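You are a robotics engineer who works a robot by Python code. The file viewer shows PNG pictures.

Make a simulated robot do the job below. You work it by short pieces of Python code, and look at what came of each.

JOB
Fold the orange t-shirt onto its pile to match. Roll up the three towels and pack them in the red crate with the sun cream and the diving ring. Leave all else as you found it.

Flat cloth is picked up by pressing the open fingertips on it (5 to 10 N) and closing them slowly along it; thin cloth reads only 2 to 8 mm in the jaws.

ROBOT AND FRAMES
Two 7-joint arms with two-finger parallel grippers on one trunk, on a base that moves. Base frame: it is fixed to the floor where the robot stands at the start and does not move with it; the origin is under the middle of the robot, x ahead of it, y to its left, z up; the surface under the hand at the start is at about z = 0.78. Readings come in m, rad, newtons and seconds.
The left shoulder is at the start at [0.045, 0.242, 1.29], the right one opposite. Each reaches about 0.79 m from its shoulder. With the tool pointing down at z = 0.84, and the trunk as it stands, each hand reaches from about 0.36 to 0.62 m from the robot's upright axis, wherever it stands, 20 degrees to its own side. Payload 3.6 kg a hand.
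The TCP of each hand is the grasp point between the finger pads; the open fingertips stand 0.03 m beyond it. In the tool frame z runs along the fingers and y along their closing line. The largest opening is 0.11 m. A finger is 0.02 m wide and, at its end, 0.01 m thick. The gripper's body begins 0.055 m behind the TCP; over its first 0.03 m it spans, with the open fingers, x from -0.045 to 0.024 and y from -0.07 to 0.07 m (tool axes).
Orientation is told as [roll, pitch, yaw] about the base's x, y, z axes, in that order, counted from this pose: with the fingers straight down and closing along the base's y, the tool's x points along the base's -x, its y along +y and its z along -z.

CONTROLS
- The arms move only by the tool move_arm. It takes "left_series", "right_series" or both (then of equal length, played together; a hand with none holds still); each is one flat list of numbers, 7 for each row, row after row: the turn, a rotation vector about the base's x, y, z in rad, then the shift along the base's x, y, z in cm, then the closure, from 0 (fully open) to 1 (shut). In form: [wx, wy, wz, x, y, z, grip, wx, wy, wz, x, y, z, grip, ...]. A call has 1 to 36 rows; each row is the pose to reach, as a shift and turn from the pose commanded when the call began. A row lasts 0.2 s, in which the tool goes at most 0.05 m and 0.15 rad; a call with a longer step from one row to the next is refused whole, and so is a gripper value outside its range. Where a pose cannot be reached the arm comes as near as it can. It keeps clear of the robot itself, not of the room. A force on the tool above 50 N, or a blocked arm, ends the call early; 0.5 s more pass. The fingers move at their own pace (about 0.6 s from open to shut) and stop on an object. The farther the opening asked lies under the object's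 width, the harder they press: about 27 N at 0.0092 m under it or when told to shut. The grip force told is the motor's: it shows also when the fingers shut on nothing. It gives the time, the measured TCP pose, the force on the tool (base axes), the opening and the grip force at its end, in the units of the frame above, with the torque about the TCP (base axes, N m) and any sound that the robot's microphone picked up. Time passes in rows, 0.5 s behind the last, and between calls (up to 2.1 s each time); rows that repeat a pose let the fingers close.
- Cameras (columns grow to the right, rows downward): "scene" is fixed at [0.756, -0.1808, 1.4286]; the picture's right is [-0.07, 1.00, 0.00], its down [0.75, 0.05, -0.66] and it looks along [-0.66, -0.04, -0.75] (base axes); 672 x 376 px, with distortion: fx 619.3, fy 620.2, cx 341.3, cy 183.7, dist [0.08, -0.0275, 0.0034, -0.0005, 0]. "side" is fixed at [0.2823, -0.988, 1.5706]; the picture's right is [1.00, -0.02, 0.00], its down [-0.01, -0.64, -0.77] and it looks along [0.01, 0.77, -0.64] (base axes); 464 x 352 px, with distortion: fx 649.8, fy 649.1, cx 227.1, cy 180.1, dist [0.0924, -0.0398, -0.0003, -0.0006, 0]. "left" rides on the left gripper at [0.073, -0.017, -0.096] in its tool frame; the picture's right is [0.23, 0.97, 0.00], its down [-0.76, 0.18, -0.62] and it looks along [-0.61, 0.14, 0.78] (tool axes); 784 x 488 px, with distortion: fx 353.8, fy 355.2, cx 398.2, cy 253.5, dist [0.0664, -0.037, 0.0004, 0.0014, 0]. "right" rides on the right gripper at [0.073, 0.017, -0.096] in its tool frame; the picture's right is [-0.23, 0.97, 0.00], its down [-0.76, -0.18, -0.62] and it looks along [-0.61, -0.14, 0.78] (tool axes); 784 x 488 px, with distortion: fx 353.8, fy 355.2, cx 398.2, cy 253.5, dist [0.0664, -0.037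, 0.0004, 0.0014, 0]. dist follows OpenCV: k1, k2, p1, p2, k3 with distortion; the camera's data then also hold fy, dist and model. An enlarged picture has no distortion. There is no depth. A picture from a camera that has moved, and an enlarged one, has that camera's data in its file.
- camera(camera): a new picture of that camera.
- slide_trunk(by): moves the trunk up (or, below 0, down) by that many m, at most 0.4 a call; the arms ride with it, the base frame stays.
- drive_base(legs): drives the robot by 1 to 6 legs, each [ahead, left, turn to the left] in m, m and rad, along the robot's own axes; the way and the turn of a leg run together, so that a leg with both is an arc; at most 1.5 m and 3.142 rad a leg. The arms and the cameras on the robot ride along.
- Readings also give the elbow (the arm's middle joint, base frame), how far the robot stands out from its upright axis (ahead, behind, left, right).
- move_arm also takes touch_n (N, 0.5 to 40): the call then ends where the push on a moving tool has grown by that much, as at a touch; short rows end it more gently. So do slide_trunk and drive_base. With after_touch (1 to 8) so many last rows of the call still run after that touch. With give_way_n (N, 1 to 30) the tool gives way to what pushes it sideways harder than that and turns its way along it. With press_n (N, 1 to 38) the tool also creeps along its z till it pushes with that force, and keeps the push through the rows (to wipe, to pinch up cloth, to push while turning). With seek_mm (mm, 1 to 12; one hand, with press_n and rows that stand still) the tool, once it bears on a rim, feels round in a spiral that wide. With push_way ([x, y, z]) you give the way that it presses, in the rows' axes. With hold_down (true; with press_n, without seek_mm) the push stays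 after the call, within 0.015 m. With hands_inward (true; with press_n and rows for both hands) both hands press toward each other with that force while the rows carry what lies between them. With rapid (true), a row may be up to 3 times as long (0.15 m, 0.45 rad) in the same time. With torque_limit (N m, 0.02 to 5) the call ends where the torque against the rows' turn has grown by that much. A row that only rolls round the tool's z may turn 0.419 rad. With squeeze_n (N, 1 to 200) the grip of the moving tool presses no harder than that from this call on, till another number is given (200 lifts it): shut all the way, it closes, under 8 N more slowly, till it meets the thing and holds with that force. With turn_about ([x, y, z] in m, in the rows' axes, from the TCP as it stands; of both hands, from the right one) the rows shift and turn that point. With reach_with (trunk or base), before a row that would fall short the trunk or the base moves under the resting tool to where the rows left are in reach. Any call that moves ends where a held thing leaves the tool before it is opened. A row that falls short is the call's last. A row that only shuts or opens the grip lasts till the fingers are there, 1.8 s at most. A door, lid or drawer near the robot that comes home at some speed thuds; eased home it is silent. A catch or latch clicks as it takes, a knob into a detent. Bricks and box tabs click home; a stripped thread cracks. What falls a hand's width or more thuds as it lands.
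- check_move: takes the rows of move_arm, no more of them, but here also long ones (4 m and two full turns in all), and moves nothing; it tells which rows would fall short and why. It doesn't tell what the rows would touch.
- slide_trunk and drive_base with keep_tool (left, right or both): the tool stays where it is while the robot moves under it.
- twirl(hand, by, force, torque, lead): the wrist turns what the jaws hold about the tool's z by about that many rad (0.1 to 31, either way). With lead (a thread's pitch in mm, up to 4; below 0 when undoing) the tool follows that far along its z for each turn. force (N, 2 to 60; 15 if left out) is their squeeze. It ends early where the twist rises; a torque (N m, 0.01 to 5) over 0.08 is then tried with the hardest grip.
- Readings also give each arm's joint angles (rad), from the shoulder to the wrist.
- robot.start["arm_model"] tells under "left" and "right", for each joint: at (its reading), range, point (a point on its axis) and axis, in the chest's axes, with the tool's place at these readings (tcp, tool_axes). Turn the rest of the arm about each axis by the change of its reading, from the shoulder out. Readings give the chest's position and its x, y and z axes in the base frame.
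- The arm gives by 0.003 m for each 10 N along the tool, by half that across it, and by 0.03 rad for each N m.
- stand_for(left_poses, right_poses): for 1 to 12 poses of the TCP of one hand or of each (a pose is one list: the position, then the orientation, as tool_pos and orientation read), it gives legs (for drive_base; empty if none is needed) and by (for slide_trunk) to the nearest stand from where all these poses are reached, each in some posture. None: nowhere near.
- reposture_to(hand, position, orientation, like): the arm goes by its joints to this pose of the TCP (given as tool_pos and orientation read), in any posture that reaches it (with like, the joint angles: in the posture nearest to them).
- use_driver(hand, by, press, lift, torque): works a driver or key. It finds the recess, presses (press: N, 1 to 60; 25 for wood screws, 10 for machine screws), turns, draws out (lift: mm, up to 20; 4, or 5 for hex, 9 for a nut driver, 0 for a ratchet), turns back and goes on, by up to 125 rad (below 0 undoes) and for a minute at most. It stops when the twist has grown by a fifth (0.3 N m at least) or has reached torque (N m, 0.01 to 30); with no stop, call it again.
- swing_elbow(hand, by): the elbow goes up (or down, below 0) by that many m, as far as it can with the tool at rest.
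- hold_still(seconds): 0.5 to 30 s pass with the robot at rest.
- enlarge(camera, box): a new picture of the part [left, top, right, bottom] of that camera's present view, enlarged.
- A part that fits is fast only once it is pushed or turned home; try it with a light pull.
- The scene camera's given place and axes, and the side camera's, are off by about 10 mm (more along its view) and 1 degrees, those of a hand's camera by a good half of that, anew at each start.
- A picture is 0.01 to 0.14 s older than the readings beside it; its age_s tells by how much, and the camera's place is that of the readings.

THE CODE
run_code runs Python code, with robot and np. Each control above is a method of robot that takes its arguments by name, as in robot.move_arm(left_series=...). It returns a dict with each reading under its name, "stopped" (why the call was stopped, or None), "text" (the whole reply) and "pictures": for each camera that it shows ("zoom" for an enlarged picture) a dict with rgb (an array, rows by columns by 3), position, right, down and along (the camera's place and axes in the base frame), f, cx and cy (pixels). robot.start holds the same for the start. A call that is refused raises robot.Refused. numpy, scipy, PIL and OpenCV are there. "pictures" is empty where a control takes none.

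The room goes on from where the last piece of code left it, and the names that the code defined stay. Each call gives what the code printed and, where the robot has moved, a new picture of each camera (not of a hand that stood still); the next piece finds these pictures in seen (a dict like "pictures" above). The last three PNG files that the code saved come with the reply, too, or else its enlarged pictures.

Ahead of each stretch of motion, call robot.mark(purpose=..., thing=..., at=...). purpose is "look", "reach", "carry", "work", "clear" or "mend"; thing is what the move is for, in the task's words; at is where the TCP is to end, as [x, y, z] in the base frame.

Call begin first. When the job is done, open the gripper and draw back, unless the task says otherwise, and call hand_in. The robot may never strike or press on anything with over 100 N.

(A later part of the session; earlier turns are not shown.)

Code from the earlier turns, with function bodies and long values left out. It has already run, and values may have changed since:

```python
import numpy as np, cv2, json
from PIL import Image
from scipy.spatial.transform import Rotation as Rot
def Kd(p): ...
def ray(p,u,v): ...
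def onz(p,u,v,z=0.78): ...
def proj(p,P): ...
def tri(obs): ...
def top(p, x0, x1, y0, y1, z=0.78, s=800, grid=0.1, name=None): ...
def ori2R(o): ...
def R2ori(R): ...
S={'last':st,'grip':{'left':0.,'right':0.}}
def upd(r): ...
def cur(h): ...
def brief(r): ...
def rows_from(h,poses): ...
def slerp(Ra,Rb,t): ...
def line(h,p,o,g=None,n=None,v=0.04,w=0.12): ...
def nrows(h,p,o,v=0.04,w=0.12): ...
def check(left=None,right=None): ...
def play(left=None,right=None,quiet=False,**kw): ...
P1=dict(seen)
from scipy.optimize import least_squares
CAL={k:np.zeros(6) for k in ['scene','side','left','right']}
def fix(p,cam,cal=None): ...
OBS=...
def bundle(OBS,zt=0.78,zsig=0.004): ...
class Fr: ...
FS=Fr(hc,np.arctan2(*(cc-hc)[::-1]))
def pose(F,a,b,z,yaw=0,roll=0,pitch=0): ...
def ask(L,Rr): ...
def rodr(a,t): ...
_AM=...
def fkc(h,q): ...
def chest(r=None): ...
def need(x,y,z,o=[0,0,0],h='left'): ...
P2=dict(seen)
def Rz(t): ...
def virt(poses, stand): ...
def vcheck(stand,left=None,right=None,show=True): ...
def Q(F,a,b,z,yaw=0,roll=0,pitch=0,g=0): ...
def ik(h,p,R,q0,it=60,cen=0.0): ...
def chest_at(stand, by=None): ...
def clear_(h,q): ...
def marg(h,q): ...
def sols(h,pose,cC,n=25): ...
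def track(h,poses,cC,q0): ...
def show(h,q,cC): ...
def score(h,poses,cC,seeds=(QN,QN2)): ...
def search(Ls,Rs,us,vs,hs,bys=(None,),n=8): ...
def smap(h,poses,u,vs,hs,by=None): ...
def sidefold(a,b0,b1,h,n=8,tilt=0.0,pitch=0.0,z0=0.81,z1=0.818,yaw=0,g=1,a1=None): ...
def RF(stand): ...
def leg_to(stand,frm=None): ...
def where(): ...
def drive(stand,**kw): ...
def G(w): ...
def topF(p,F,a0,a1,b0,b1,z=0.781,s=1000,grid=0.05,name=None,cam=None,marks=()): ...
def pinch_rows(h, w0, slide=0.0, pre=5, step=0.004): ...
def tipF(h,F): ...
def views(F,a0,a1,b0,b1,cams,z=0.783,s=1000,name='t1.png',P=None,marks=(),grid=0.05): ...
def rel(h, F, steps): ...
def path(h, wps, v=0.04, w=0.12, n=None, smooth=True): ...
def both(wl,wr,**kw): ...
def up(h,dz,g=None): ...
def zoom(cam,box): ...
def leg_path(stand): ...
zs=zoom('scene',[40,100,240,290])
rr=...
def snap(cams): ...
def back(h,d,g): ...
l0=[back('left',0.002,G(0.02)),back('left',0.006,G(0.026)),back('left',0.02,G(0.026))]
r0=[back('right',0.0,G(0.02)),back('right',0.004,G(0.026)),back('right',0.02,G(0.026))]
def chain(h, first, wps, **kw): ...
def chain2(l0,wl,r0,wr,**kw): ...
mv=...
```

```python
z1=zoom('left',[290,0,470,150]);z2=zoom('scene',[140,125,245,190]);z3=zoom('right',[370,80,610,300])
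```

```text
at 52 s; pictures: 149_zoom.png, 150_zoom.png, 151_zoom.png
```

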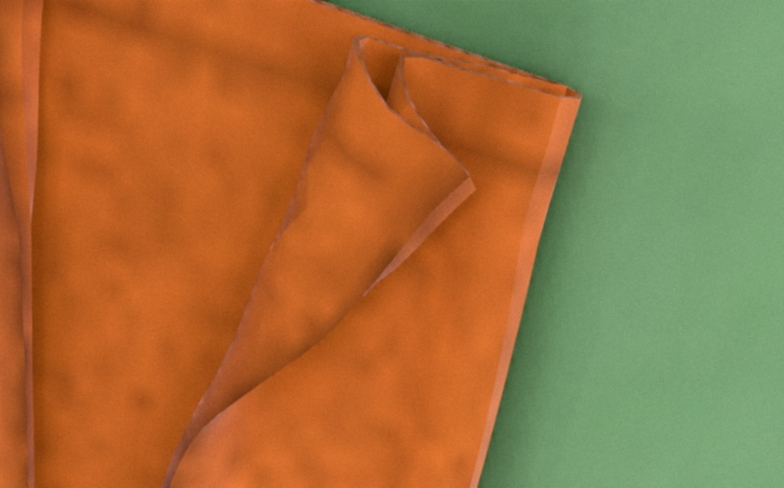

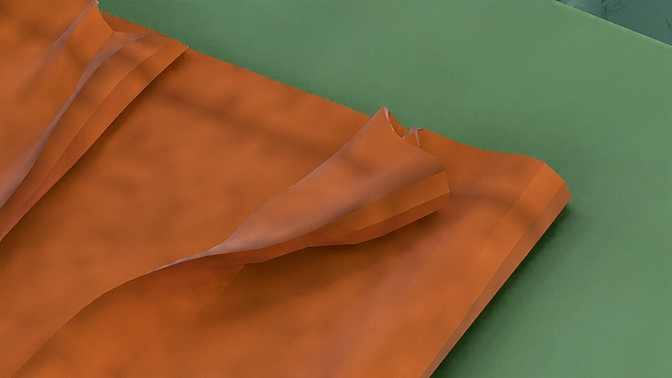

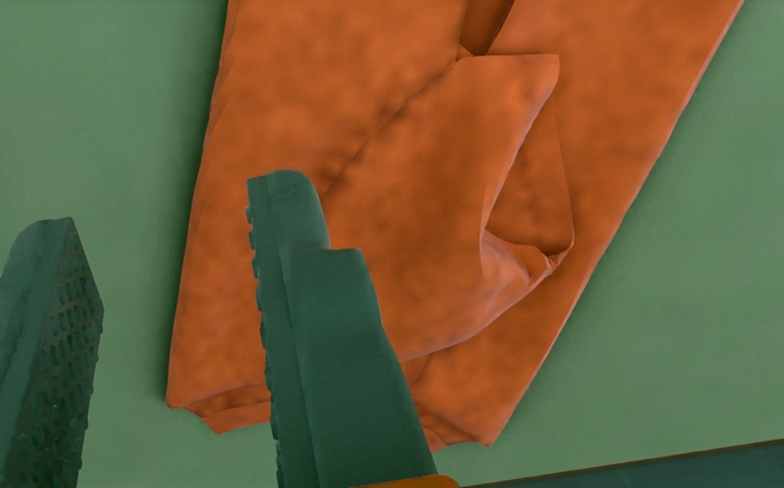

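```python
for nm,(u1,v1),(u2,v2) in [('peak',(360,38),(385,107)),('edge',(473,182),(448,185)),('corner',(581,96),(570,192)),('peak2',(404,56),(420,128))]:
    Xp,e=tri([(fix(z1,'left'),u1,v1),(fix(z2,'scene'),u2,v2)]);print(nm,FS.l(Xp).round(3),Xp[2].round(4),e)
```

```text
peak [0.01  0.036] 0.7943 [0.0029, 0.0029]
edge [0.029 0.065] 0.7977 [0.0021, 0.0021]
corner [0.009 0.085] 0.7848 [0.0018, 0.0018]
peak2 [0.011 0.046] 0.792 [0.0026, 0.0026]
at 52 s; pictures: none, as the robot has not moved
```

```python
robot.mark(purpose="mend",thing="the orange t-shirt's curled hem corner",at=list(map(float,FS.w(.03,0.0,.83))))
first=path('left',[Q(FS,.03,.092,.85,g=1),Q(FS,.03,.09,.821,g=1)],v=0.035,smooth=False)
first=[(p,R,1) for p,R,g in first]
sw=[Q(FS,.03,b,z,g=1) for b,z in [(.088,.8195),(.075,.8195),(.06,.8195),(.045,.820),(.03,.8215),(.015,.823),(0,.825),(-.012,.832)]]
pl=chain('left',first+sw,[Q(FS,.03,-.02,.87,g=G(0.03)),Q(FS,.06,.07,0.97,g=G(0.03))])
if 'every row' in check(left=pl)['text']: r=play(left=pl)
```

```text
every row is in reach
t 55.7 stopped: None
  left [0.2161, -0.4114, 0.9702] [-0.002, 0.005, -0.356] F [0.0, -0.2, 0.3] open 0.0298 g 0.2 elb [0.0321, -0.1892, 1.169]
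  right [0.3561, -0.6664, 0.9996] [-0.002, -0.003, -0.005] F [-0.3, -0.1, 0.2] open 0.0285 g 0.1 elb [0.2271, -0.9221, 1.142]
  base [-0.2384, -0.5969, 0.397] chest [-0.1568, -0.5632, 1.0938] [0.8932, 0.3757, -0.247] trunk [-0.205, 0.558]
  > left joints allow a turn about the tool's z of: [4.887, -2.443]
at 56 s; pictures: scene, left, side
```

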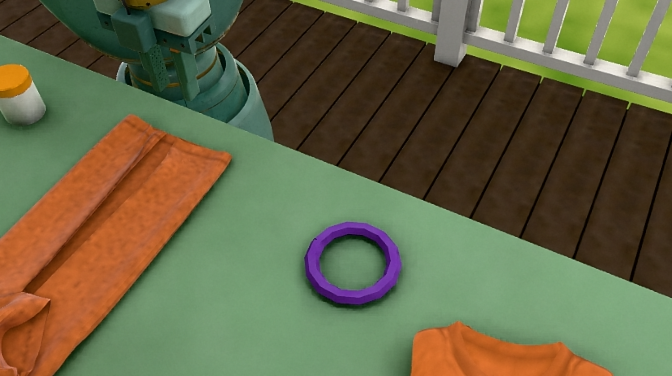

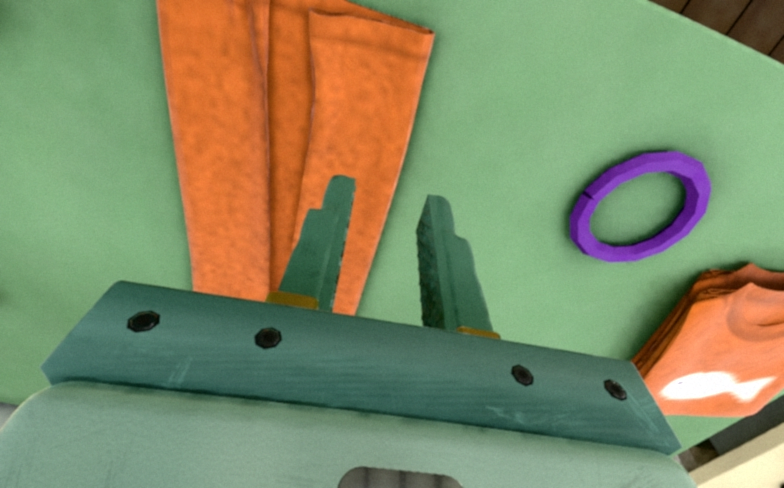

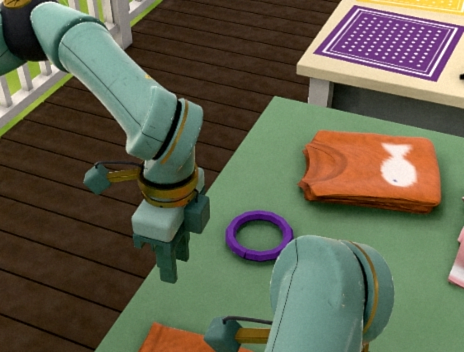

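```python
def ony(p,u,v,y=0.0):
    c,r=ray(p,u,v);return c+r*(y-c[1])/r[1]
im=np.hstack([P1['side']['rgb'][:300,:230],P2['side']['rgb'][:300,:230]])
im=np.array(Image.fromarray(im).resize((1380,900),Image.LANCZOS))
for k,(PP,cc_,pit) in enumerate([(P1,np.array([0.0258,0,1.2943]),0.0706),(P2,np.array([0.0882,0,1.095]),0.2478)]):
    q=fix(PP['side'],'side');C=Rot.from_euler('y',pit).as_matrix()
    for zc in np.arange(-0.42,-0.1,0.04):
        for xc in [0.04,0.08,0.12,0.16]:
            uv=proj(q,cc_+C@[xc,0,zc])*3+[690*k,0];cv2.circle(im,tuple(int(x) for x in uv),3,(255,0,0) if xc==0.12 else (255,255,0),-1)
        cv2.putText(im,'%.2f'%zc,tuple(int(x) for x in uv+[6,4]),0,0.5,(255,255,255),1)
Image.fromarray(im).save('t1.png')
```

```text
at 56 s; pictures: t1.png
```

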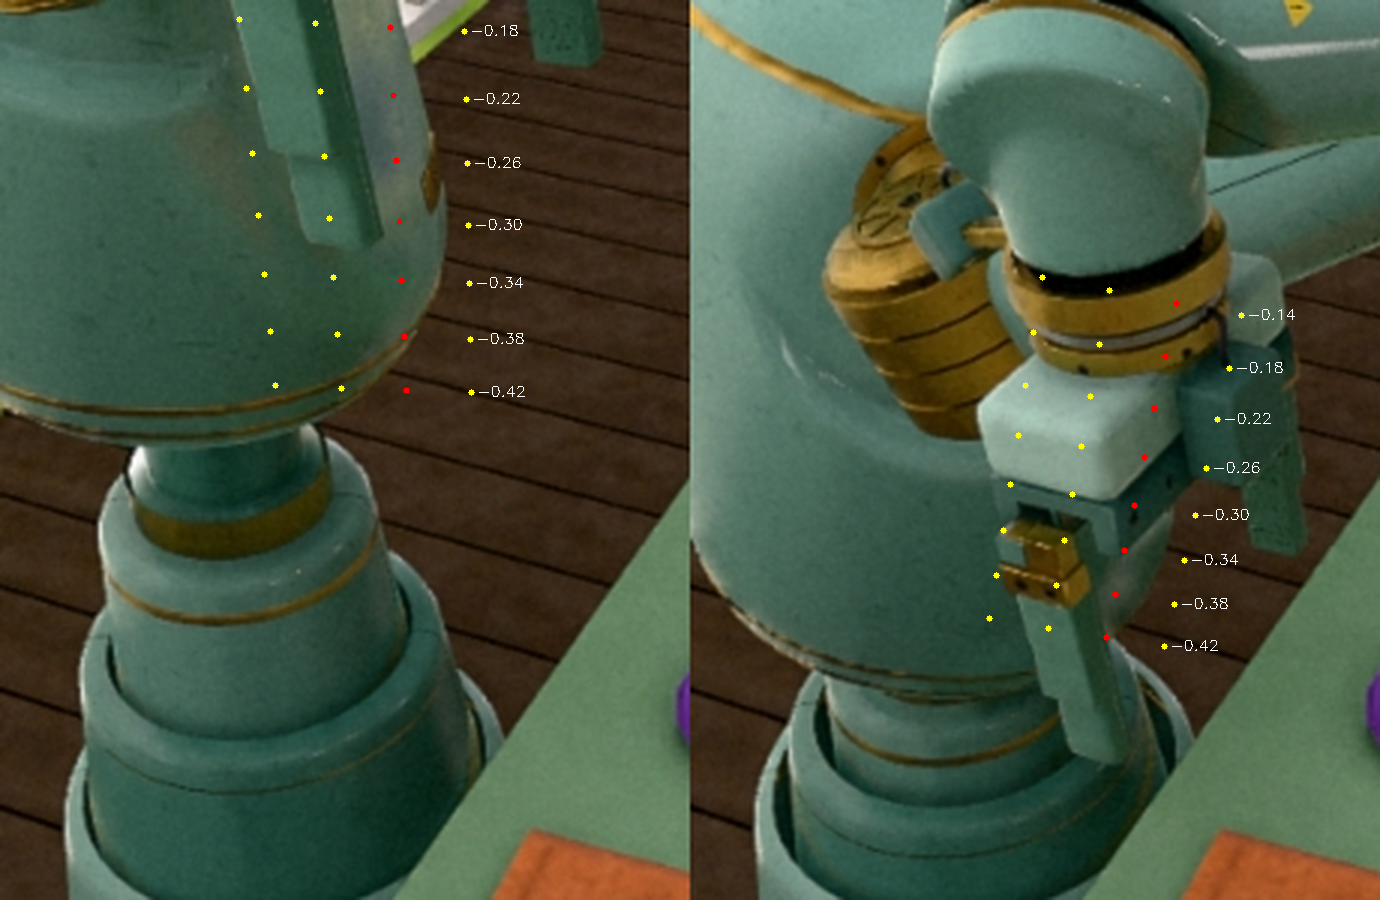

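```python
def QT(F,a,b,zt,yaw=0,pitch=0,roll=0,flip=0,g=0):
    # pose by the fingertip point; flip: extra turn about the frame's lateral axis
    R=Rz(F.th)@Rot.from_euler('y',flip).as_matrix()@ori2R([roll,pitch,yaw]);return (F.w(a,b,zt)-0.03*R[:,2],R,g)
for by,u in [(None,0.055),(-0.25,0.045),(-0.3,0.035)]:
    for yw,pt in [(1.15,-0.35),(1.15,-0.25),(1.3,-0.25),(1.57,-0.2)]:
        Ls=[QT(FS,.468,.05,.783,-yw,pt),QT(FS,.42,.052,.86,-yw,pt,flip=-.1),QT(FS,.33,.056,.92,-yw,pt,flip=-.2)]
        Rs=[QT(FS,.465,-.096,.783,yw,pt),QT(FS,.42,-.094,.86,yw,pt,flip=-.1),QT(FS,.33,-.09,.92,yw,pt,flip=-.2)]
        cC=chest_at((u,-0.375,0.03),by);c,C=cC
        d=[np.linalg.norm(P[0][0]-0.19*P[0][1][:,2]-(c+C@_AM[h]['pt'][1])).round(3) for h,P in [('left',Ls),('right',Rs)]]
        print(by,u,yw,pt,d,round(score('left',Ls,cC)[0],2),round(score('right',Rs,cC)[0],2))
for u in [-0.1,-0.15,-0.2]:
  for by in [None,-0.25]:
    yw,pt=1.15,-0.3
    Ls=[QT(FS,.18,.06,.92,-yw,pt,flip=-.2),QT(FS,.025,.07,.797,-yw,pt,flip=-.55)];Rs=[QT(FS,.18,-.09,.92,yw,pt,flip=-.2),QT(FS,.025,-.085,.797,yw,pt,flip=-.55)]
    cC=chest_at((u,-0.375,0.03),by);print(u,by,score('left',Ls,cC),score('right',Rs,cC)[0])
```

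```text
None 0.055 1.15 -0.35 [np.float64(0.598), np.float64(0.603)] -9 -9
None 0.055 1.15 -0.25 [np.float64(0.609), np.float64(0.613)] -9 -9
None 0.055 1.3 -0.25 [np.float64(0.616), np.float64(0.62)] -9 -9
None 0.055 1.57 -0.2 [np.float64(0.632), np.float64(0.635)] -9 -9
-0.25 0.045 1.15 -0.35 [np.float64(0.576), np.float64(0.582)] 0.53 0.51
-0.25 0.045 1.15 -0.25 [np.float64(0.588), np.float64(0.593)] 0.45 0.42
-0.25 0.045 1.3 -0.25 [np.float64(0.595), np.float64(0.6)] 0.41 -9
-0.25 0.045 1.57 -0.2 [np.float64(0.611), np.float64(0.616)] -9 -9
-0.3 0.035 1.15 -0.35 [np.float64(0.563), np.float64(0.569)] 0.37 0.39
-0.3 0.035 1.15 -0.25 [np.float64(0.576), np.float64(0.58)] 0.46 0.48
-0.3 0.035 1.3 -0.25 [np.float64(0.582), np.float64(0.587)] 0.48 0.45
-0.3 0.035 1.57 -0.2 [np.float64(0.599), np.float64(0.603)] -9 -9
-0.1 None (0.04826925555271799, array([ 1.53578512,  0.47543505, -1.08501003,  1.75321786,  1.79706576,
       -1.91958851,  0.6119422 ])) -9
-0.1 -0.25 (-9, None) -9
-0.15 None (0.19772256301325575, array([ 1.54326929,  0.37931431, -1.04092628,  1.50813002,  1.74692511,
       -1.8943521 ,  0.43501994])) 0.19423469640041935
-0.15 -0.25 (-9, None) -9
-0.2 None (np.float64(0.3011808183172946), array([ 1.57593065,  0.26057734, -0.99638686,  1.21361683,  1.68127114,
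       -1.84424976,  0.23120248])) 0.280509429031097
-0.2 -0.25 (np.float64(0.15280378383787152), array([ 1.70550719,  0.30496756, -0.97446854,  1.34004342,  1.82055797,
       -1.99752909,  0.39566162])) 0.10782146835416984
at 56 s; pictures: none, as the robot has not moved
```

```python
ST3=(0.04,-0.375,0.03);print(leg_path(ST3))
robot.mark(purpose="reach",thing="the orange t-shirt's shoulders",at=list(map(float,FS.w(.44,.06,.9))))
r=drive(ST3)
if not r['stopped'] and where()[0]<0.052:
    r=upd(robot.slide_trunk(by=-0.06));brief(r)
    YW,PT=1.15,-0.3
    mv=both([QT(FS,.445,.06,.87,-YW,PT,g=G(0.028))],[QT(FS,.442,-.106,.87,YW,PT,g=G(0.028))])
    if not r['stopped'] and 'every row' in check(**mv)['text']: r=play(**mv)
```

```text
(np.float64(0.005), np.float64(0.04))
t 58.4 stopped: None
  left [0.3367, -0.555, 0.9698] [0.002, 0.005, -1.147] F [0.2, -0.4, 0.0] open 0.0298 g 0.1 elb [0.3657, -0.268, 1.1691]
  right [0.255, -0.8339, 0.9998] [-0.002, -0.003, -0.796] F [-0.2, 0.3, 0.1] open 0.0285 g 0.0 elb [-0.0168, -0.9222, 1.1422]
  base [-0.1114, -0.3632, -0.394] chest [-0.0328, -0.3967, 1.0939] [0.8955, -0.3705, -0.2467] trunk [-0.204, 0.559]
stand [ 0.046 -0.377  0.025]
t 59.7 stopped: None
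  left [0.3368, -0.5547, 0.911] [-0.002, 0.007, -1.145] F [-0.1, -0.2, -0.1] open 0.0298 g 0.0 elb [0.3829, -0.2719, 1.1331]
  right [0.2547, -0.8332, 0.9415] [-0.002, -0.005, -0.794] F [-0.1, 0.3, 0.3] open 0.0285 g 0.1 elb [-0.014, -0.935, 1.0938]
  base [-0.1116, -0.3634, -0.392] chest [-0.009, -0.4065, 1.0343] [0.8759, -0.3617, -0.3194] trunk [-0.144, 0.619]
every row is in reach
t 63.0 stopped: None
  left [0.573, -0.5463, 0.8967] [0.0, -0.3, -1.508] F [0.2, -0.3, 0.7] open 0.0298 g 0.1 elb [0.4069, -0.2521, 1.042]
  right [0.5073, -0.7164, 0.8965] [0.009, -0.299, 0.796] F [-0.3, 0.0, 0.4] open 0.0285 g 0.1 elb [0.1869, -0.794, 1.02]
  base [-0.1116, -0.3633, -0.392] chest [-0.0086, -0.4069, 1.0342] [0.8757, -0.3616, -0.32] trunk [-0.144, 0.619]
  > left joints allow a turn about the tool's z of: [3.142, -3.316]
  > right joints allow a turn about the tool's z of: [3.142, -3.142]
at 63 s; pictures: scene, right, left, side
```

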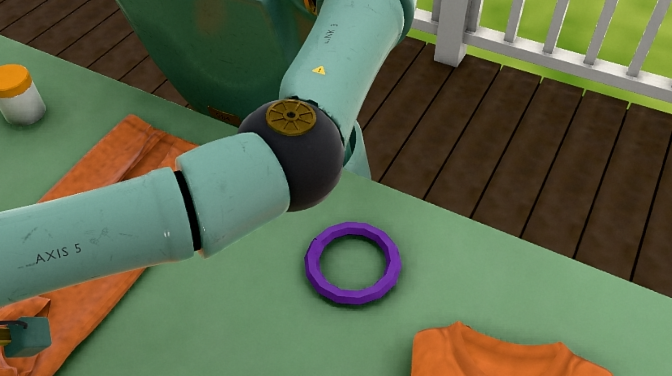

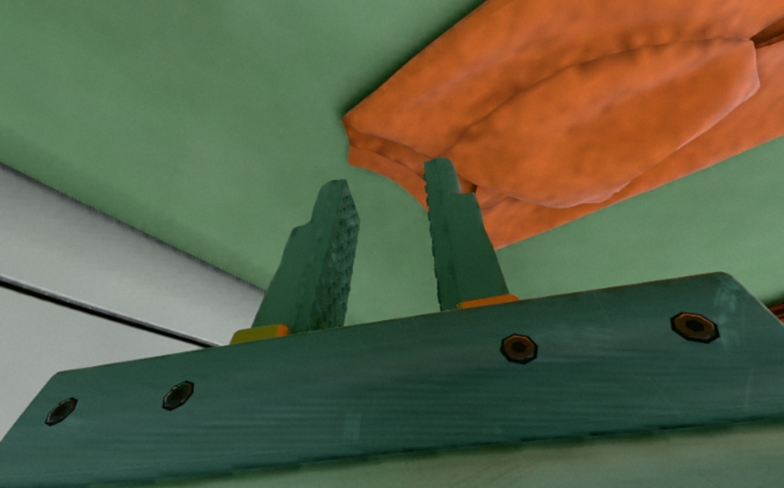

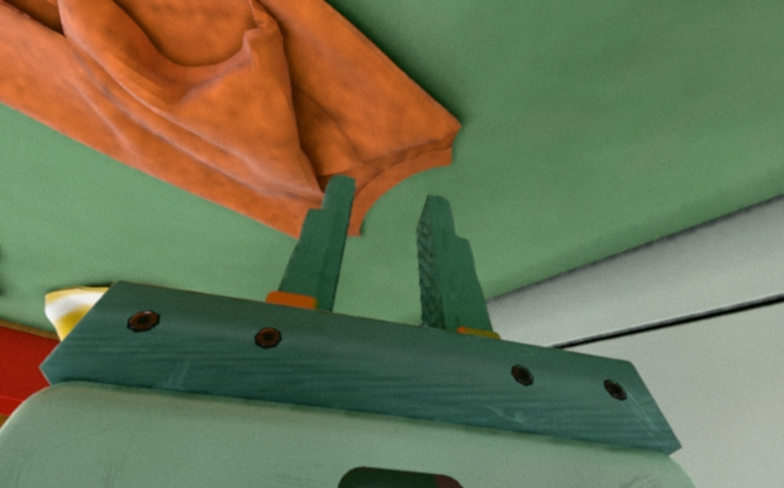

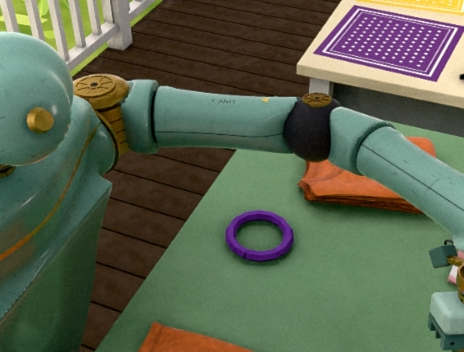

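```python
P6=dict(seen)
def fingerbox(h,r=None):
    r=r or S['last'];p=np.array(r[h+'_tool_pos']);R=ori2R(r[h+'_orientation']);w=r[h+'_opening']/2;out=[]
    for s in (1,-1): out.append([p+R@[x,s*(w+t),0.03] for x,t in [(0.01,0),(0.01,0.01),(-0.01,0.01),(-0.01,0)]])
    return np.array(out)
ims=[]
for h in ['left','right']:
    z=zoom(h,[290,110,500,240]);im=z['rgb'].copy()
    for q,col in [(z,(255,255,0)),(fix(z,h),(255,0,0))]:
        for f in fingerbox(h): cv2.polylines(im,[proj(q,f).astype(np.int32)],True,col,1)
    ims.append(im)
Image.fromarray(np.vstack(ims)).save('t2.png')
views(FS,0.38,0.54,-0.15,0.11,['left','right'],s=2600,z=0.784,grid=0.02)
```

```text
at 63 s; pictures: t2.png, t1.png
```

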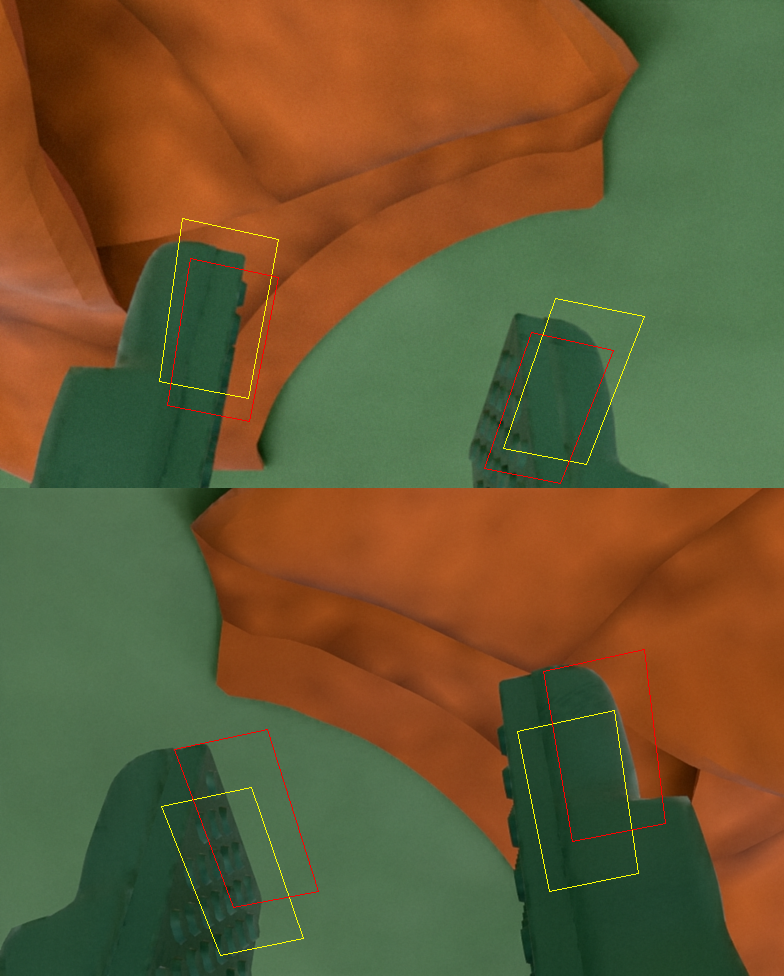

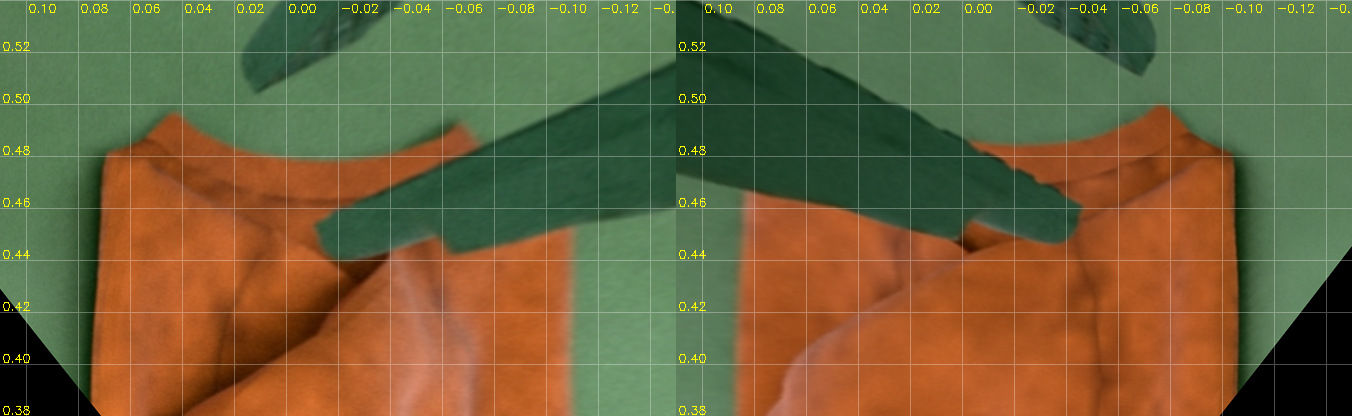

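```python
FING=[('left',P1['left'],256,155,-1,0.1101),('left',P1['left'],515,213,1,0.1101),('right',P1['right'],245,199,-1,0.1101),('right',P1['right'],538,137,1,0.1101)]
zl=zoom('left',[290,110,500,240]);zr=zoom('right',[290,110,500,240])
FING+=[('left',zl,245,256,-1,0.0298),('left',zl,516,314,1,0.0298),('right',zr,207,255,-1,0.0285),('right',zr,500,193,1,0.0285)]
TC={}
for h in ['left','right']:
    p,R=cur(h);q=P6[h];TC[h]=dict(position=R.T@(q['position']-p),right=R.T@q['right'],down=R.T@q['down'],along=R.T@q['along']);print(h,{k:v.round(4) for k,v in TC[h].items()})
OBS['scol2L']=(True,[('left',P6['left'],452,165)]);OBS.pop('scol2L')
def bundle2(OBS,zt=0.7805,zsig=0.002):
    cams=list(CAL);names=list(OBS)
    X0=[tri([(p,u,v) for c,p,u,v in OBS[n][1]])[0] for n in names]
    def res(x):
        cal={c:x[6*i:6*i+6] for i,c in enumerate(cams)};z=x[24];X=x[25:].reshape(-1,3);out=[]
        for n,P in zip(names,X):
            for c,p,u,v in OBS[n][1]:
                q=fix(p,c,cal);d=np.linalg.norm(P-q['position'])
                out+=list((proj(q,P)-[u,v])/q['f']*d/0.0025)
            if OBS[n][0]: out.append((P[2]-z)/0.002)
        for c,p,u,v,s,w in FING:
            q=fix({**p,**TC[c]},c,cal);out+=list((proj(q,np.array([0.01,s*(w/2+0.0004),0.03]))-[u,v])/q['f']*0.14/0.0005)
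        for c in cams:
            sr,stt=(0.012,0.008) if c in('scene','side') else (0.008,0.005)
            out+=list(cal[c][:3]/sr)+list(cal[c][3:]/stt)
        out.append((z-zt)/zsig)
        return np.array(out)
    s=least_squares(res,np.r_[np.zeros(24),zt,np.ravel(X0)],loss='soft_l1')
    for i,c in enumerate(cams): CAL[c]=s.x[6*i:6*i+6]; print(c,CAL[c].round(4))
    print('z',s.x[24])
    X=dict(zip(names,s.x[25:].reshape(-1,3)))
    for c,p,u,v,s_,w in FING: print(c,(proj(fix({**p,**TC[c]},c),np.array([0.01,s_*(w/2+0.0004),0.03]))-[u,v]).round(1),end=' ')
    print()
    for n in names: print(n,X[n].round(4),[ (c,(proj(fix(p,c),X[n])-[u,v]).round(1).tolist()) for c,p,u,v in OBS[n][1]])
    return X
X=bundle2(OBS)
views(FS,0.38,0.54,-0.15,0.11,['left','right'],s=2600,z=0.784,grid=0.02,P=P6)
```

```text
left {'position': array([ 0.0727, -0.0164, -0.0964]), 'right': array([ 2.283e-01,  9.736e-01, -7.000e-04]), 'down': array([-0.7624,  0.1783, -0.622 ]), 'along': array([-0.6055,  0.1427,  0.783 ])}
right {'position': array([ 0.0725,  0.0169, -0.0953]), 'right': array([-2.278e-01,  9.738e-01, -3.000e-04]), 'down': array([-0.7617, -0.1784, -0.6228]), 'along': array([-0.6065, -0.1417,  0.7824])}
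scene [ 0.0103  0.0072 -0.0014 -0.0008  0.007   0.0054]
side [ 0.0031  0.0084 -0.0085 -0.0038 -0.0018 -0.0011]
left [ 0.0007 -0.0018  0.0078  0.0039  0.0001 -0.0101]
right [-0.0004 -0.0012  0.0069  0.0034  0.0034  0.0064]
z 0.7797382910348921
left [-0.3  0.7] left [ 0.  -0.1] right [ 0.7 -0.1] right [ 0.6 -0.5] left [ 3.3 -0.7] left [-2.4 -0.6] right [ 0.5 -0. ] right [-6.6  1.6] 
hemL [ 0.2031 -0.2816  0.7795] [('scene', [2.6, 0.7]), ('side', [-0.5, -0.9]), ('right', [-4.7, 2.1])]
slLlow [ 0.479  -0.3467  0.7801] [('right', [0.7, -0.6]), ('right', [-0.8, 4.9]), ('side', [-0.2, 1.8]), ('scene', [0.9, 0.5]), ('left', [-0.6, 0.1]), ('right', [0.1, -1.5])]
slLup [ 0.5936 -0.3246  0.7798] [('right', [1.2, 2.9]), ('side', [-0.0, 0.0]), ('left', [0.3, -2.3]), ('right', [-0.2, 3.3]), ('left', [0.8, -3.6])]
pitL [ 0.4785 -0.3853  0.7788] [('right', [1.4, -2.3]), ('right', [-2.7, 4.2]), ('side', [0.4, -0.0]), ('scene', [-0.3, -1.3])]
eye [ 0.5881 -0.0952  0.8175] [('side', [1.1, -4.8]), ('left', [0.8, -0.9]), ('left', [0.4, 1.8]), ('right', [-1.1, -0.2])]
tcorner [0.3993 0.2439 0.7799] [('left', [0.2, -0.0]), ('side', [0.1, 0.2])]
colR [ 0.423  -0.0809  0.8098] [('scene', [-0.3, -0.1]), ('left', [0.1, 0.0])]
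colL [0.439  0.0222 0.8094] [('scene', [-3.8, 0.6]), ('left', [1.3, 0.8]), ('side', [-0.6, -0.2])]
band1 [0.5086 0.4346 0.7788] [('left', [0.2, 0.1]), ('side', [-0.1, 0.2]), ('left', [-0.1, 0.1])]
band2 [0.7685 0.294  0.7775] [('side', [-0.2, 0.2]), ('left', [-0.1, 0.3])]
band3 [0.6514 0.6909 0.7801] [('side', [0.1, -0.0]), ('left', [-0.6, 0.3]), ('left', [0.5, -0.5])]
hemR [ 0.0778 -0.6249  0.7799] [('scene', [-3.0, 0.3]), ('right', [0.3, -0.7])]
scolL [ 0.6301 -0.5765  0.7794] [('right', [-2.7, 0.1]), ('left', [-0.5, 0.4]), ('right', [2.8, -0.3])]
at 63 s; pictures: t1.png
```

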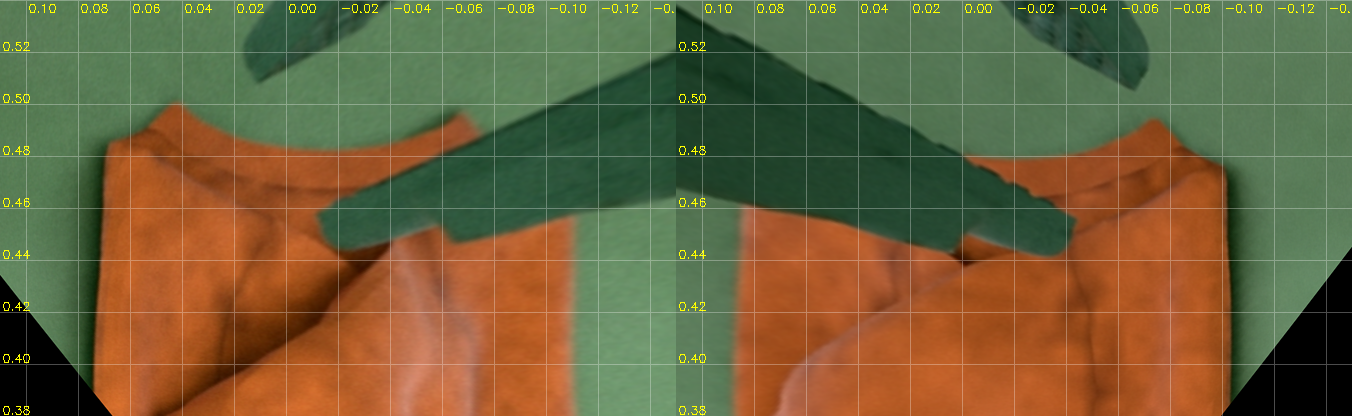

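```python
W0=0.029
gl=QT(FS,.4755,.0495,.7895,-YW,PT,g=G(W0));gr=QT(FS,.4665,-.082,.7895,YW,PT,g=G(W0))
mv=both([QT(FS,.472,.052,.82,-YW,PT,g=G(W0)),gl],[QT(FS,.464,-.085,.82,YW,PT,g=G(W0)),gr],v=0.025)
if 'every row' in check(**mv)['text']:
    robot.mark(purpose="reach",thing="the orange t-shirt's shoulders",at=list(map(float,gl[0])))
    r=play(**mv)
    if not r['stopped']:
        robot.mark(purpose="work",thing="the orange t-shirt: pinch its shoulders",at=list(map(float,gl[0]-[0,0,0.006])))
        r=play(left=pinch_rows('left',W0,-0.7,pre=4),right=pinch_rows('right',W0,0.7,pre=4),press_n=7)
        a=zoom('left',[290,110,500,250]);b=zoom('right',[290,100,500,240])
```

```text
every row is in reach
t 64.3 stopped: None
  left [0.5974, -0.5662, 0.8186] [0.002, -0.298, -1.506] F [-0.3, -0.1, 0.4] open 0.0298 g 0.0 elb [0.3931, -0.3009, 1.0021]
  right [0.537, -0.7015, 0.8183] [-0.005, -0.3, 0.789] F [0.0, -0.2, 0.2] open 0.0285 g 0.0 elb [0.2069, -0.748, 0.989]
  base [-0.1117, -0.3633, -0.392] chest [-0.0086, -0.4065, 1.0343] [0.8757, -0.3616, -0.3198] trunk [-0.144, 0.619]
  > left joints allow a turn about the tool's z of: [2.793, -3.316]
  > right joints allow a turn about the tool's z of: [3.142, -2.793]
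t 66.8 stopped: None
  left [0.5895, -0.569, 0.8134] [0.009, -0.31, -1.507] F [1.6, 0.2, 9.0] open 0.0034 g 2.6 elb [0.3959, -0.2921, 0.997]
  right [0.5331, -0.6934, 0.8125] [-0.012, -0.304, 0.794] F [1.1, -0.7, 5.3] open 0.0019 g 27.5 elb [0.2029, -0.755, 0.9811]
  base [-0.1116, -0.3633, -0.392] chest [-0.0094, -0.4062, 1.0344] [0.8761, -0.3617, -0.3189] trunk [-0.144, 0.619]
  > left joints allow a turn about the tool's z of: [2.967, -3.316]
  > right joints allow a turn about the tool's z of: [3.142, -2.793]
at 67 s; pictures: scene, right, left, side, 167_zoom.png, 168_zoom.png
```

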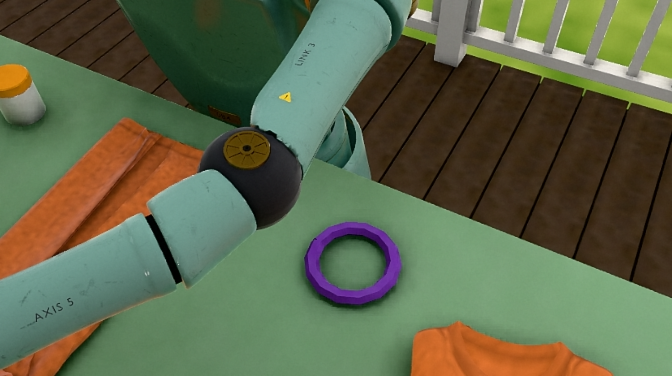

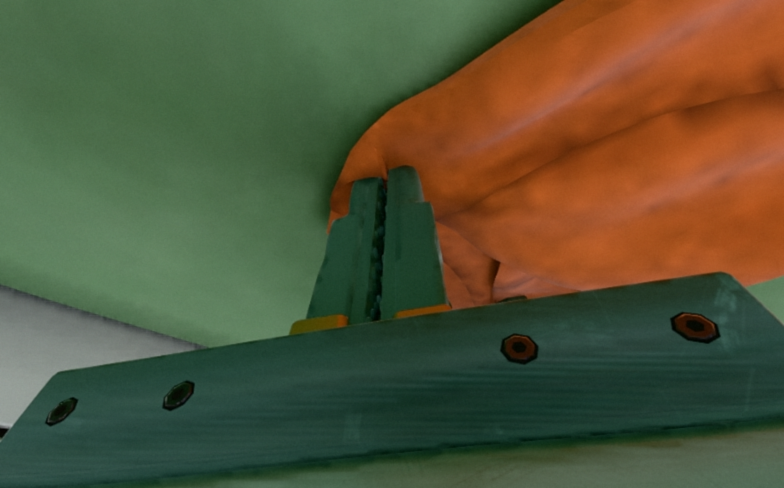

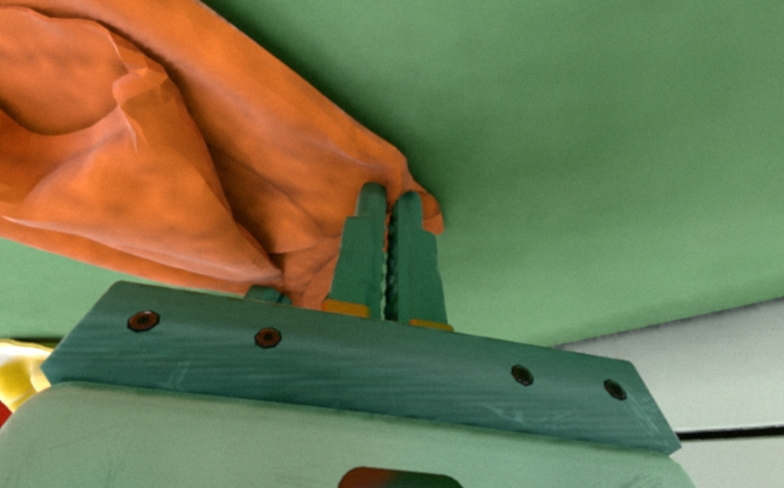

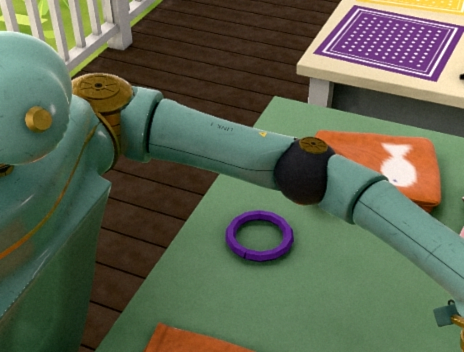

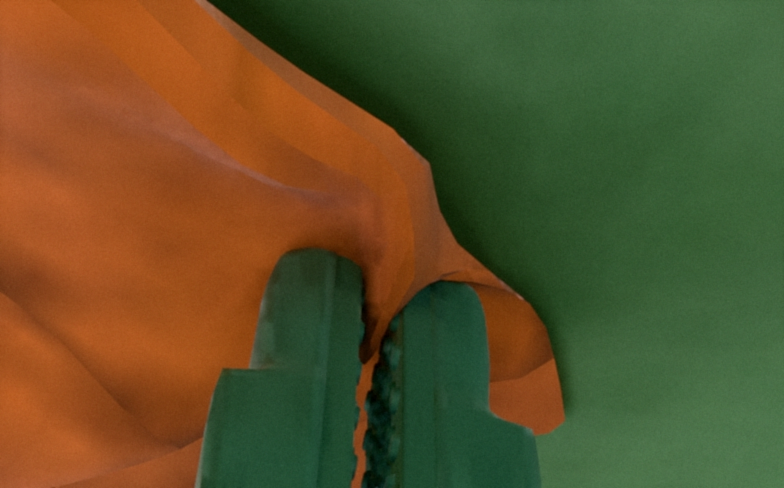

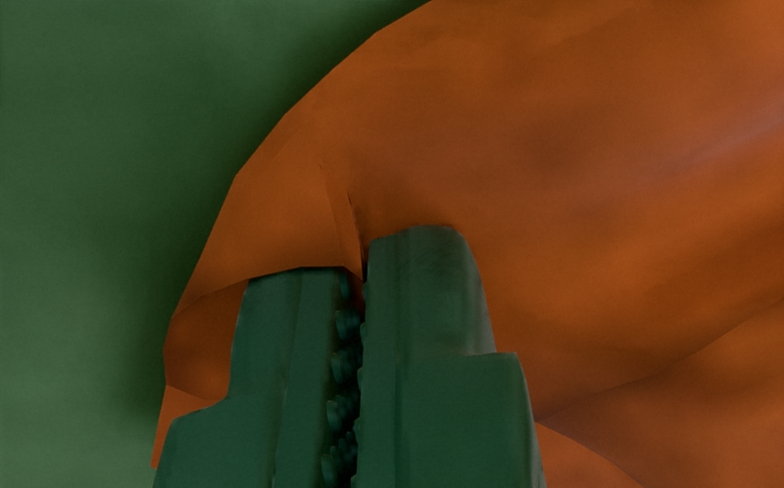

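```python
tl=tipF('left',FS);tr=tipF('right',FS);print(tl,tr)
prof=[(0.0,0.004),(-0.005,0.018),(-0.018,0.04),(-0.038,0.065),(-0.062,0.09),(-0.09,0.11),(-0.12,0.125)]
fl=[QT(FS,tl[0]+da,tl[1]+0.006*min(1,k/4),tl[2]+dz,-YW,PT,flip=da*1.2,g=1) for k,(da,dz) in enumerate(prof)]
fr=[QT(FS,tr[0]+da,tr[1]-0.004*min(1,k/4),tr[2]+dz,YW,PT,flip=da*1.2,g=1) for k,(da,dz) in enumerate(prof)]
if 'every row' in check(left=fl,right=fr)['text']:
    robot.mark(purpose="work",thing="the orange t-shirt: fold it in half",at=list(map(float,fl[-1][0])))
    r=play(left=fl,right=fr)
```

```text
[0.46901253 0.04447286 0.78483115] [ 0.45960214 -0.07549415  0.78387766]
every row is in reach
t 69.3 stopped: None
  left [0.4751, -0.5221, 0.9352] [0.133, -0.351, -1.552] F [-0.1, -0.2, -0.5] open 0.0032 g 3.2 elb [0.411, -0.1739, 1.0661]
  right [0.4156, -0.6535, 0.9333] [-0.135, -0.354, 0.832] F [0.6, -0.3, -0.1] open 0.0019 g 27.0 elb [0.138, -0.8591, 1.022]
  base [-0.1117, -0.3633, -0.392] chest [-0.0078, -0.407, 1.033] [0.8752, -0.3614, -0.3217] trunk [-0.144, 0.619]
  > left joints allow a turn about the tool's z of: [4.014, -3.142]
  > right joints allow a turn about the tool's z of: [3.316, -4.014]
at 69 s; pictures: scene, right, left, side
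```

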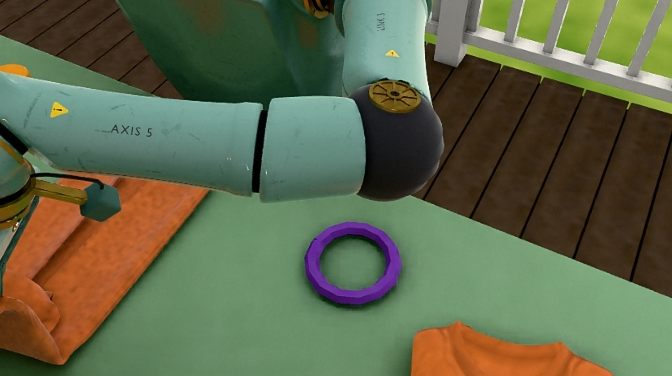

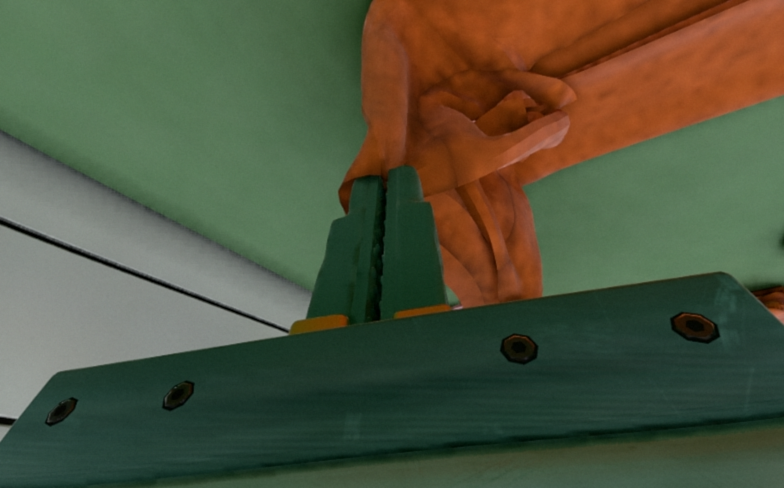

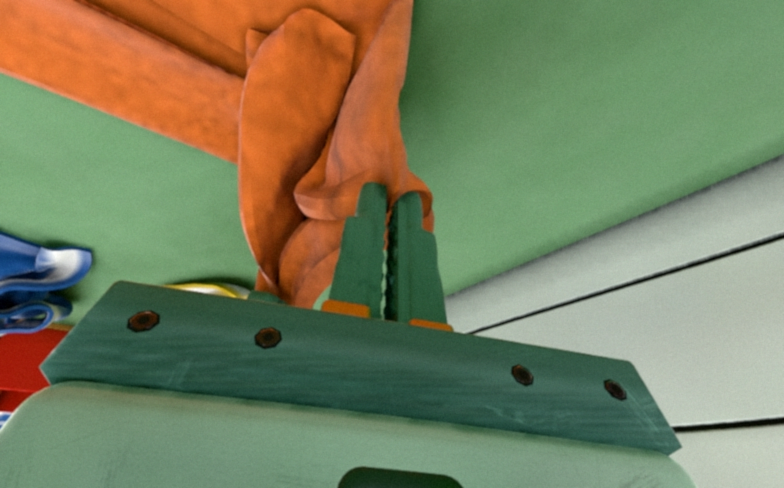

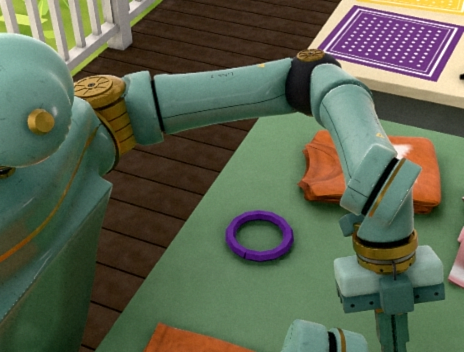

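```python
zs=zoom('side',[120,290,260,352])
im1=topF(zs,FS,-0.04,0.12,-0.13,0.13,z=0.784,s=2000,cam='side',grid=0.02);im2=topF(seen['scene'],FS,-0.04,0.12,-0.13,0.13,z=0.784,s=2000,cam='scene',grid=0.02);im3=topF(P6['scene'],FS,-0.04,0.12,-0.13,0.13,z=0.784,s=2000,cam='scene',grid=0.02);im4=topF(P6['side'],FS,-0.04,0.12,-0.13,0.13,z=0.784,s=2000,cam='side',grid=0.02)
Image.fromarray(np.vstack([np.hstack([im1,im2]),np.hstack([im4,im3])])).save('t1.png')
u0,v0,h0=where()
for bk in [0.12,0.15,0.18,0.21]:
    for flip in [-0.6,-0.45,-0.3]:
        Ls=[QT(FS,.345-bk,.05,.91,-YW,PT,flip=-.15,g=1),QT(FS,.10,.06,.87,-YW,PT,flip=flip*.8,g=1),QT(FS,.04,.07,.80,-YW,PT,flip=flip,g=1),QT(FS,.01,.08,.83,-YW,PT,flip=flip,g=1)]
        Rs=[QT(FS,.338-bk,-.08,.91,YW,PT,flip=-.15,g=1),QT(FS,.10,-.082,.87,YW,PT,flip=flip*.8,g=1),QT(FS,.035,-.078,.80,YW,PT,flip=flip,g=1),QT(FS,.005,-.09,.83,YW,PT,flip=flip,g=1)]
        print(bk,flip,end=' ');vcheck((u0-bk,v0,h0),Ls,Rs)
```

```text
0.12 -0.6 [-0.07 -0.38  0.03] left hand would fall short: row 3, 4 (row 3: joint 4 at its end (1 is at the shoulder); short by 0.079 m and 0.087 rad; the last pose is in reach with the trunk moved by 0.15 m)
right hand would fall short: row 3, 4 (row 3: joint 4 at its end (1 is at the shoulder); short by 0.075 m and 0.087 rad; the last pose is in reach with the trunk moved by 0.15 m)
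0.12 -0.45 [-0.07 -0.38  0.03] left hand would fall short: row 3, 4 (row 3: joint 4 at its end (1 is at the shoulder); short by 0.051 m and 0.052 rad; the last pose is in reach with the trunk moved by 0.1 m)
right hand would fall short: row 3, 4 (row 3: joint 4 at its end (1 is at the shoulder); short by 0.048 m and 0.052 rad; the last pose is in reach with the trunk moved by 0.1 m)
0.12 -0.3 [-0.07 -0.38  0.03] left hand would fall short: row 3, 4 (row 3: joint 4 at its end (1 is at the shoulder); short by 0.018 m and 0.017 rad; the last pose is in reach with the trunk moved by 0.1 m)
right hand would fall short: row 3, 4 (row 3: joint 4 at its end (1 is at the shoulder); short by 0.013 m and 0.017 rad; the last pose is in reach with the trunk moved by 0.1 m)
0.15 -0.6 [-0.1  -0.38  0.03] left hand would fall short: row 3, 4 (row 3: joint 4 at its end (1 is at the shoulder); short by 0.041 m and 0.052 rad; the last pose is in reach with the trunk moved by 0.1 m)
right hand would fall short: row 3, 4 (row 3: joint 4 at its end (1 is at the shoulder); short by 0.038 m and 0.052 rad; the last pose is in reach with the trunk moved by 0.1 m)
0.15 -0.45 [-0.1  -0.38  0.03] left hand would fall short: row 3, 4 (row 3: joint 4 at its end (1 is at the shoulder); short by 0.011 m and 0.017 rad; the last pose is in reach with the trunk moved by 0.1 m)
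right hand would fall short: row 3, 4 (row 3: joint 4 at its end (1 is at the shoulder); short by 0.007 m and 0.0 rad; the last pose is in reach with the trunk moved by 0.1 m)
0.15 -0.3 [-0.1  -0.38  0.03] left hand would fall short: row 4 (row 4: joint 4 at its end (1 is at the shoulder); short by 0.024 m and 0.0 rad; the last pose is in reach with the trunk moved by 0.05 m)
right hand would fall short: row 4 (row 4: joint 4 at its end (1 is at the shoulder); short by 0.02 m and 0.0 rad; the last pose is in reach with the trunk moved by 0.05 m)
0.18 -0.6 [-0.13 -0.38  0.03] left hand would fall short: row 4 (row 4: joint 4 at its end (1 is at the shoulder); short by 0.041 m and 0.0 rad; the last pose is in reach with the trunk moved by 0.1 m)
right hand would fall short: row 4 (row 4: joint 4 at its end (1 is at the shoulder); short by 0.04 m and 0.0 rad; the last pose is in reach with the trunk moved by 0.1 m)
0.18 -0.45 [-0.13 -0.38  0.03] left hand would fall short: row 4 (row 4: joint 4 at its end (1 is at the shoulder); short by 0.02 m and 0.0 rad; the last pose is in reach with the trunk moved by 0.05 m)
right hand would fall short: row 4 (row 4: joint 4 at its end (1 is at the shoulder); short by 0.017 m and 0.0 rad; the last pose is in reach with the trunk moved by 0.05 m)
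0.18 -0.3 [-0.13 -0.38  0.03] every row is in reach
0.21 -0.6 [-0.16 -0.38  0.03] left hand would fall short: row 4 (row 4: joint 4 at its end (1 is at the shoulder); short by 0.01 m and 0.0 rad; the last pose is in reach with the trunk moved by 0.05 m)
right hand would fall short: row 4 (row 4: joint 4 at its end (1 is at the shoulder); short by 0.01 m and 0.0 rad; the last pose is in reach with the trunk moved by 0.05 m)
0.21 -0.45 [-0.16 -0.38  0.03] every row is in reach
0.21 -0.3 [-0.16 -0.38  0.03] every row is in reach
at 69 s; pictures: scene, side, t1.png
```

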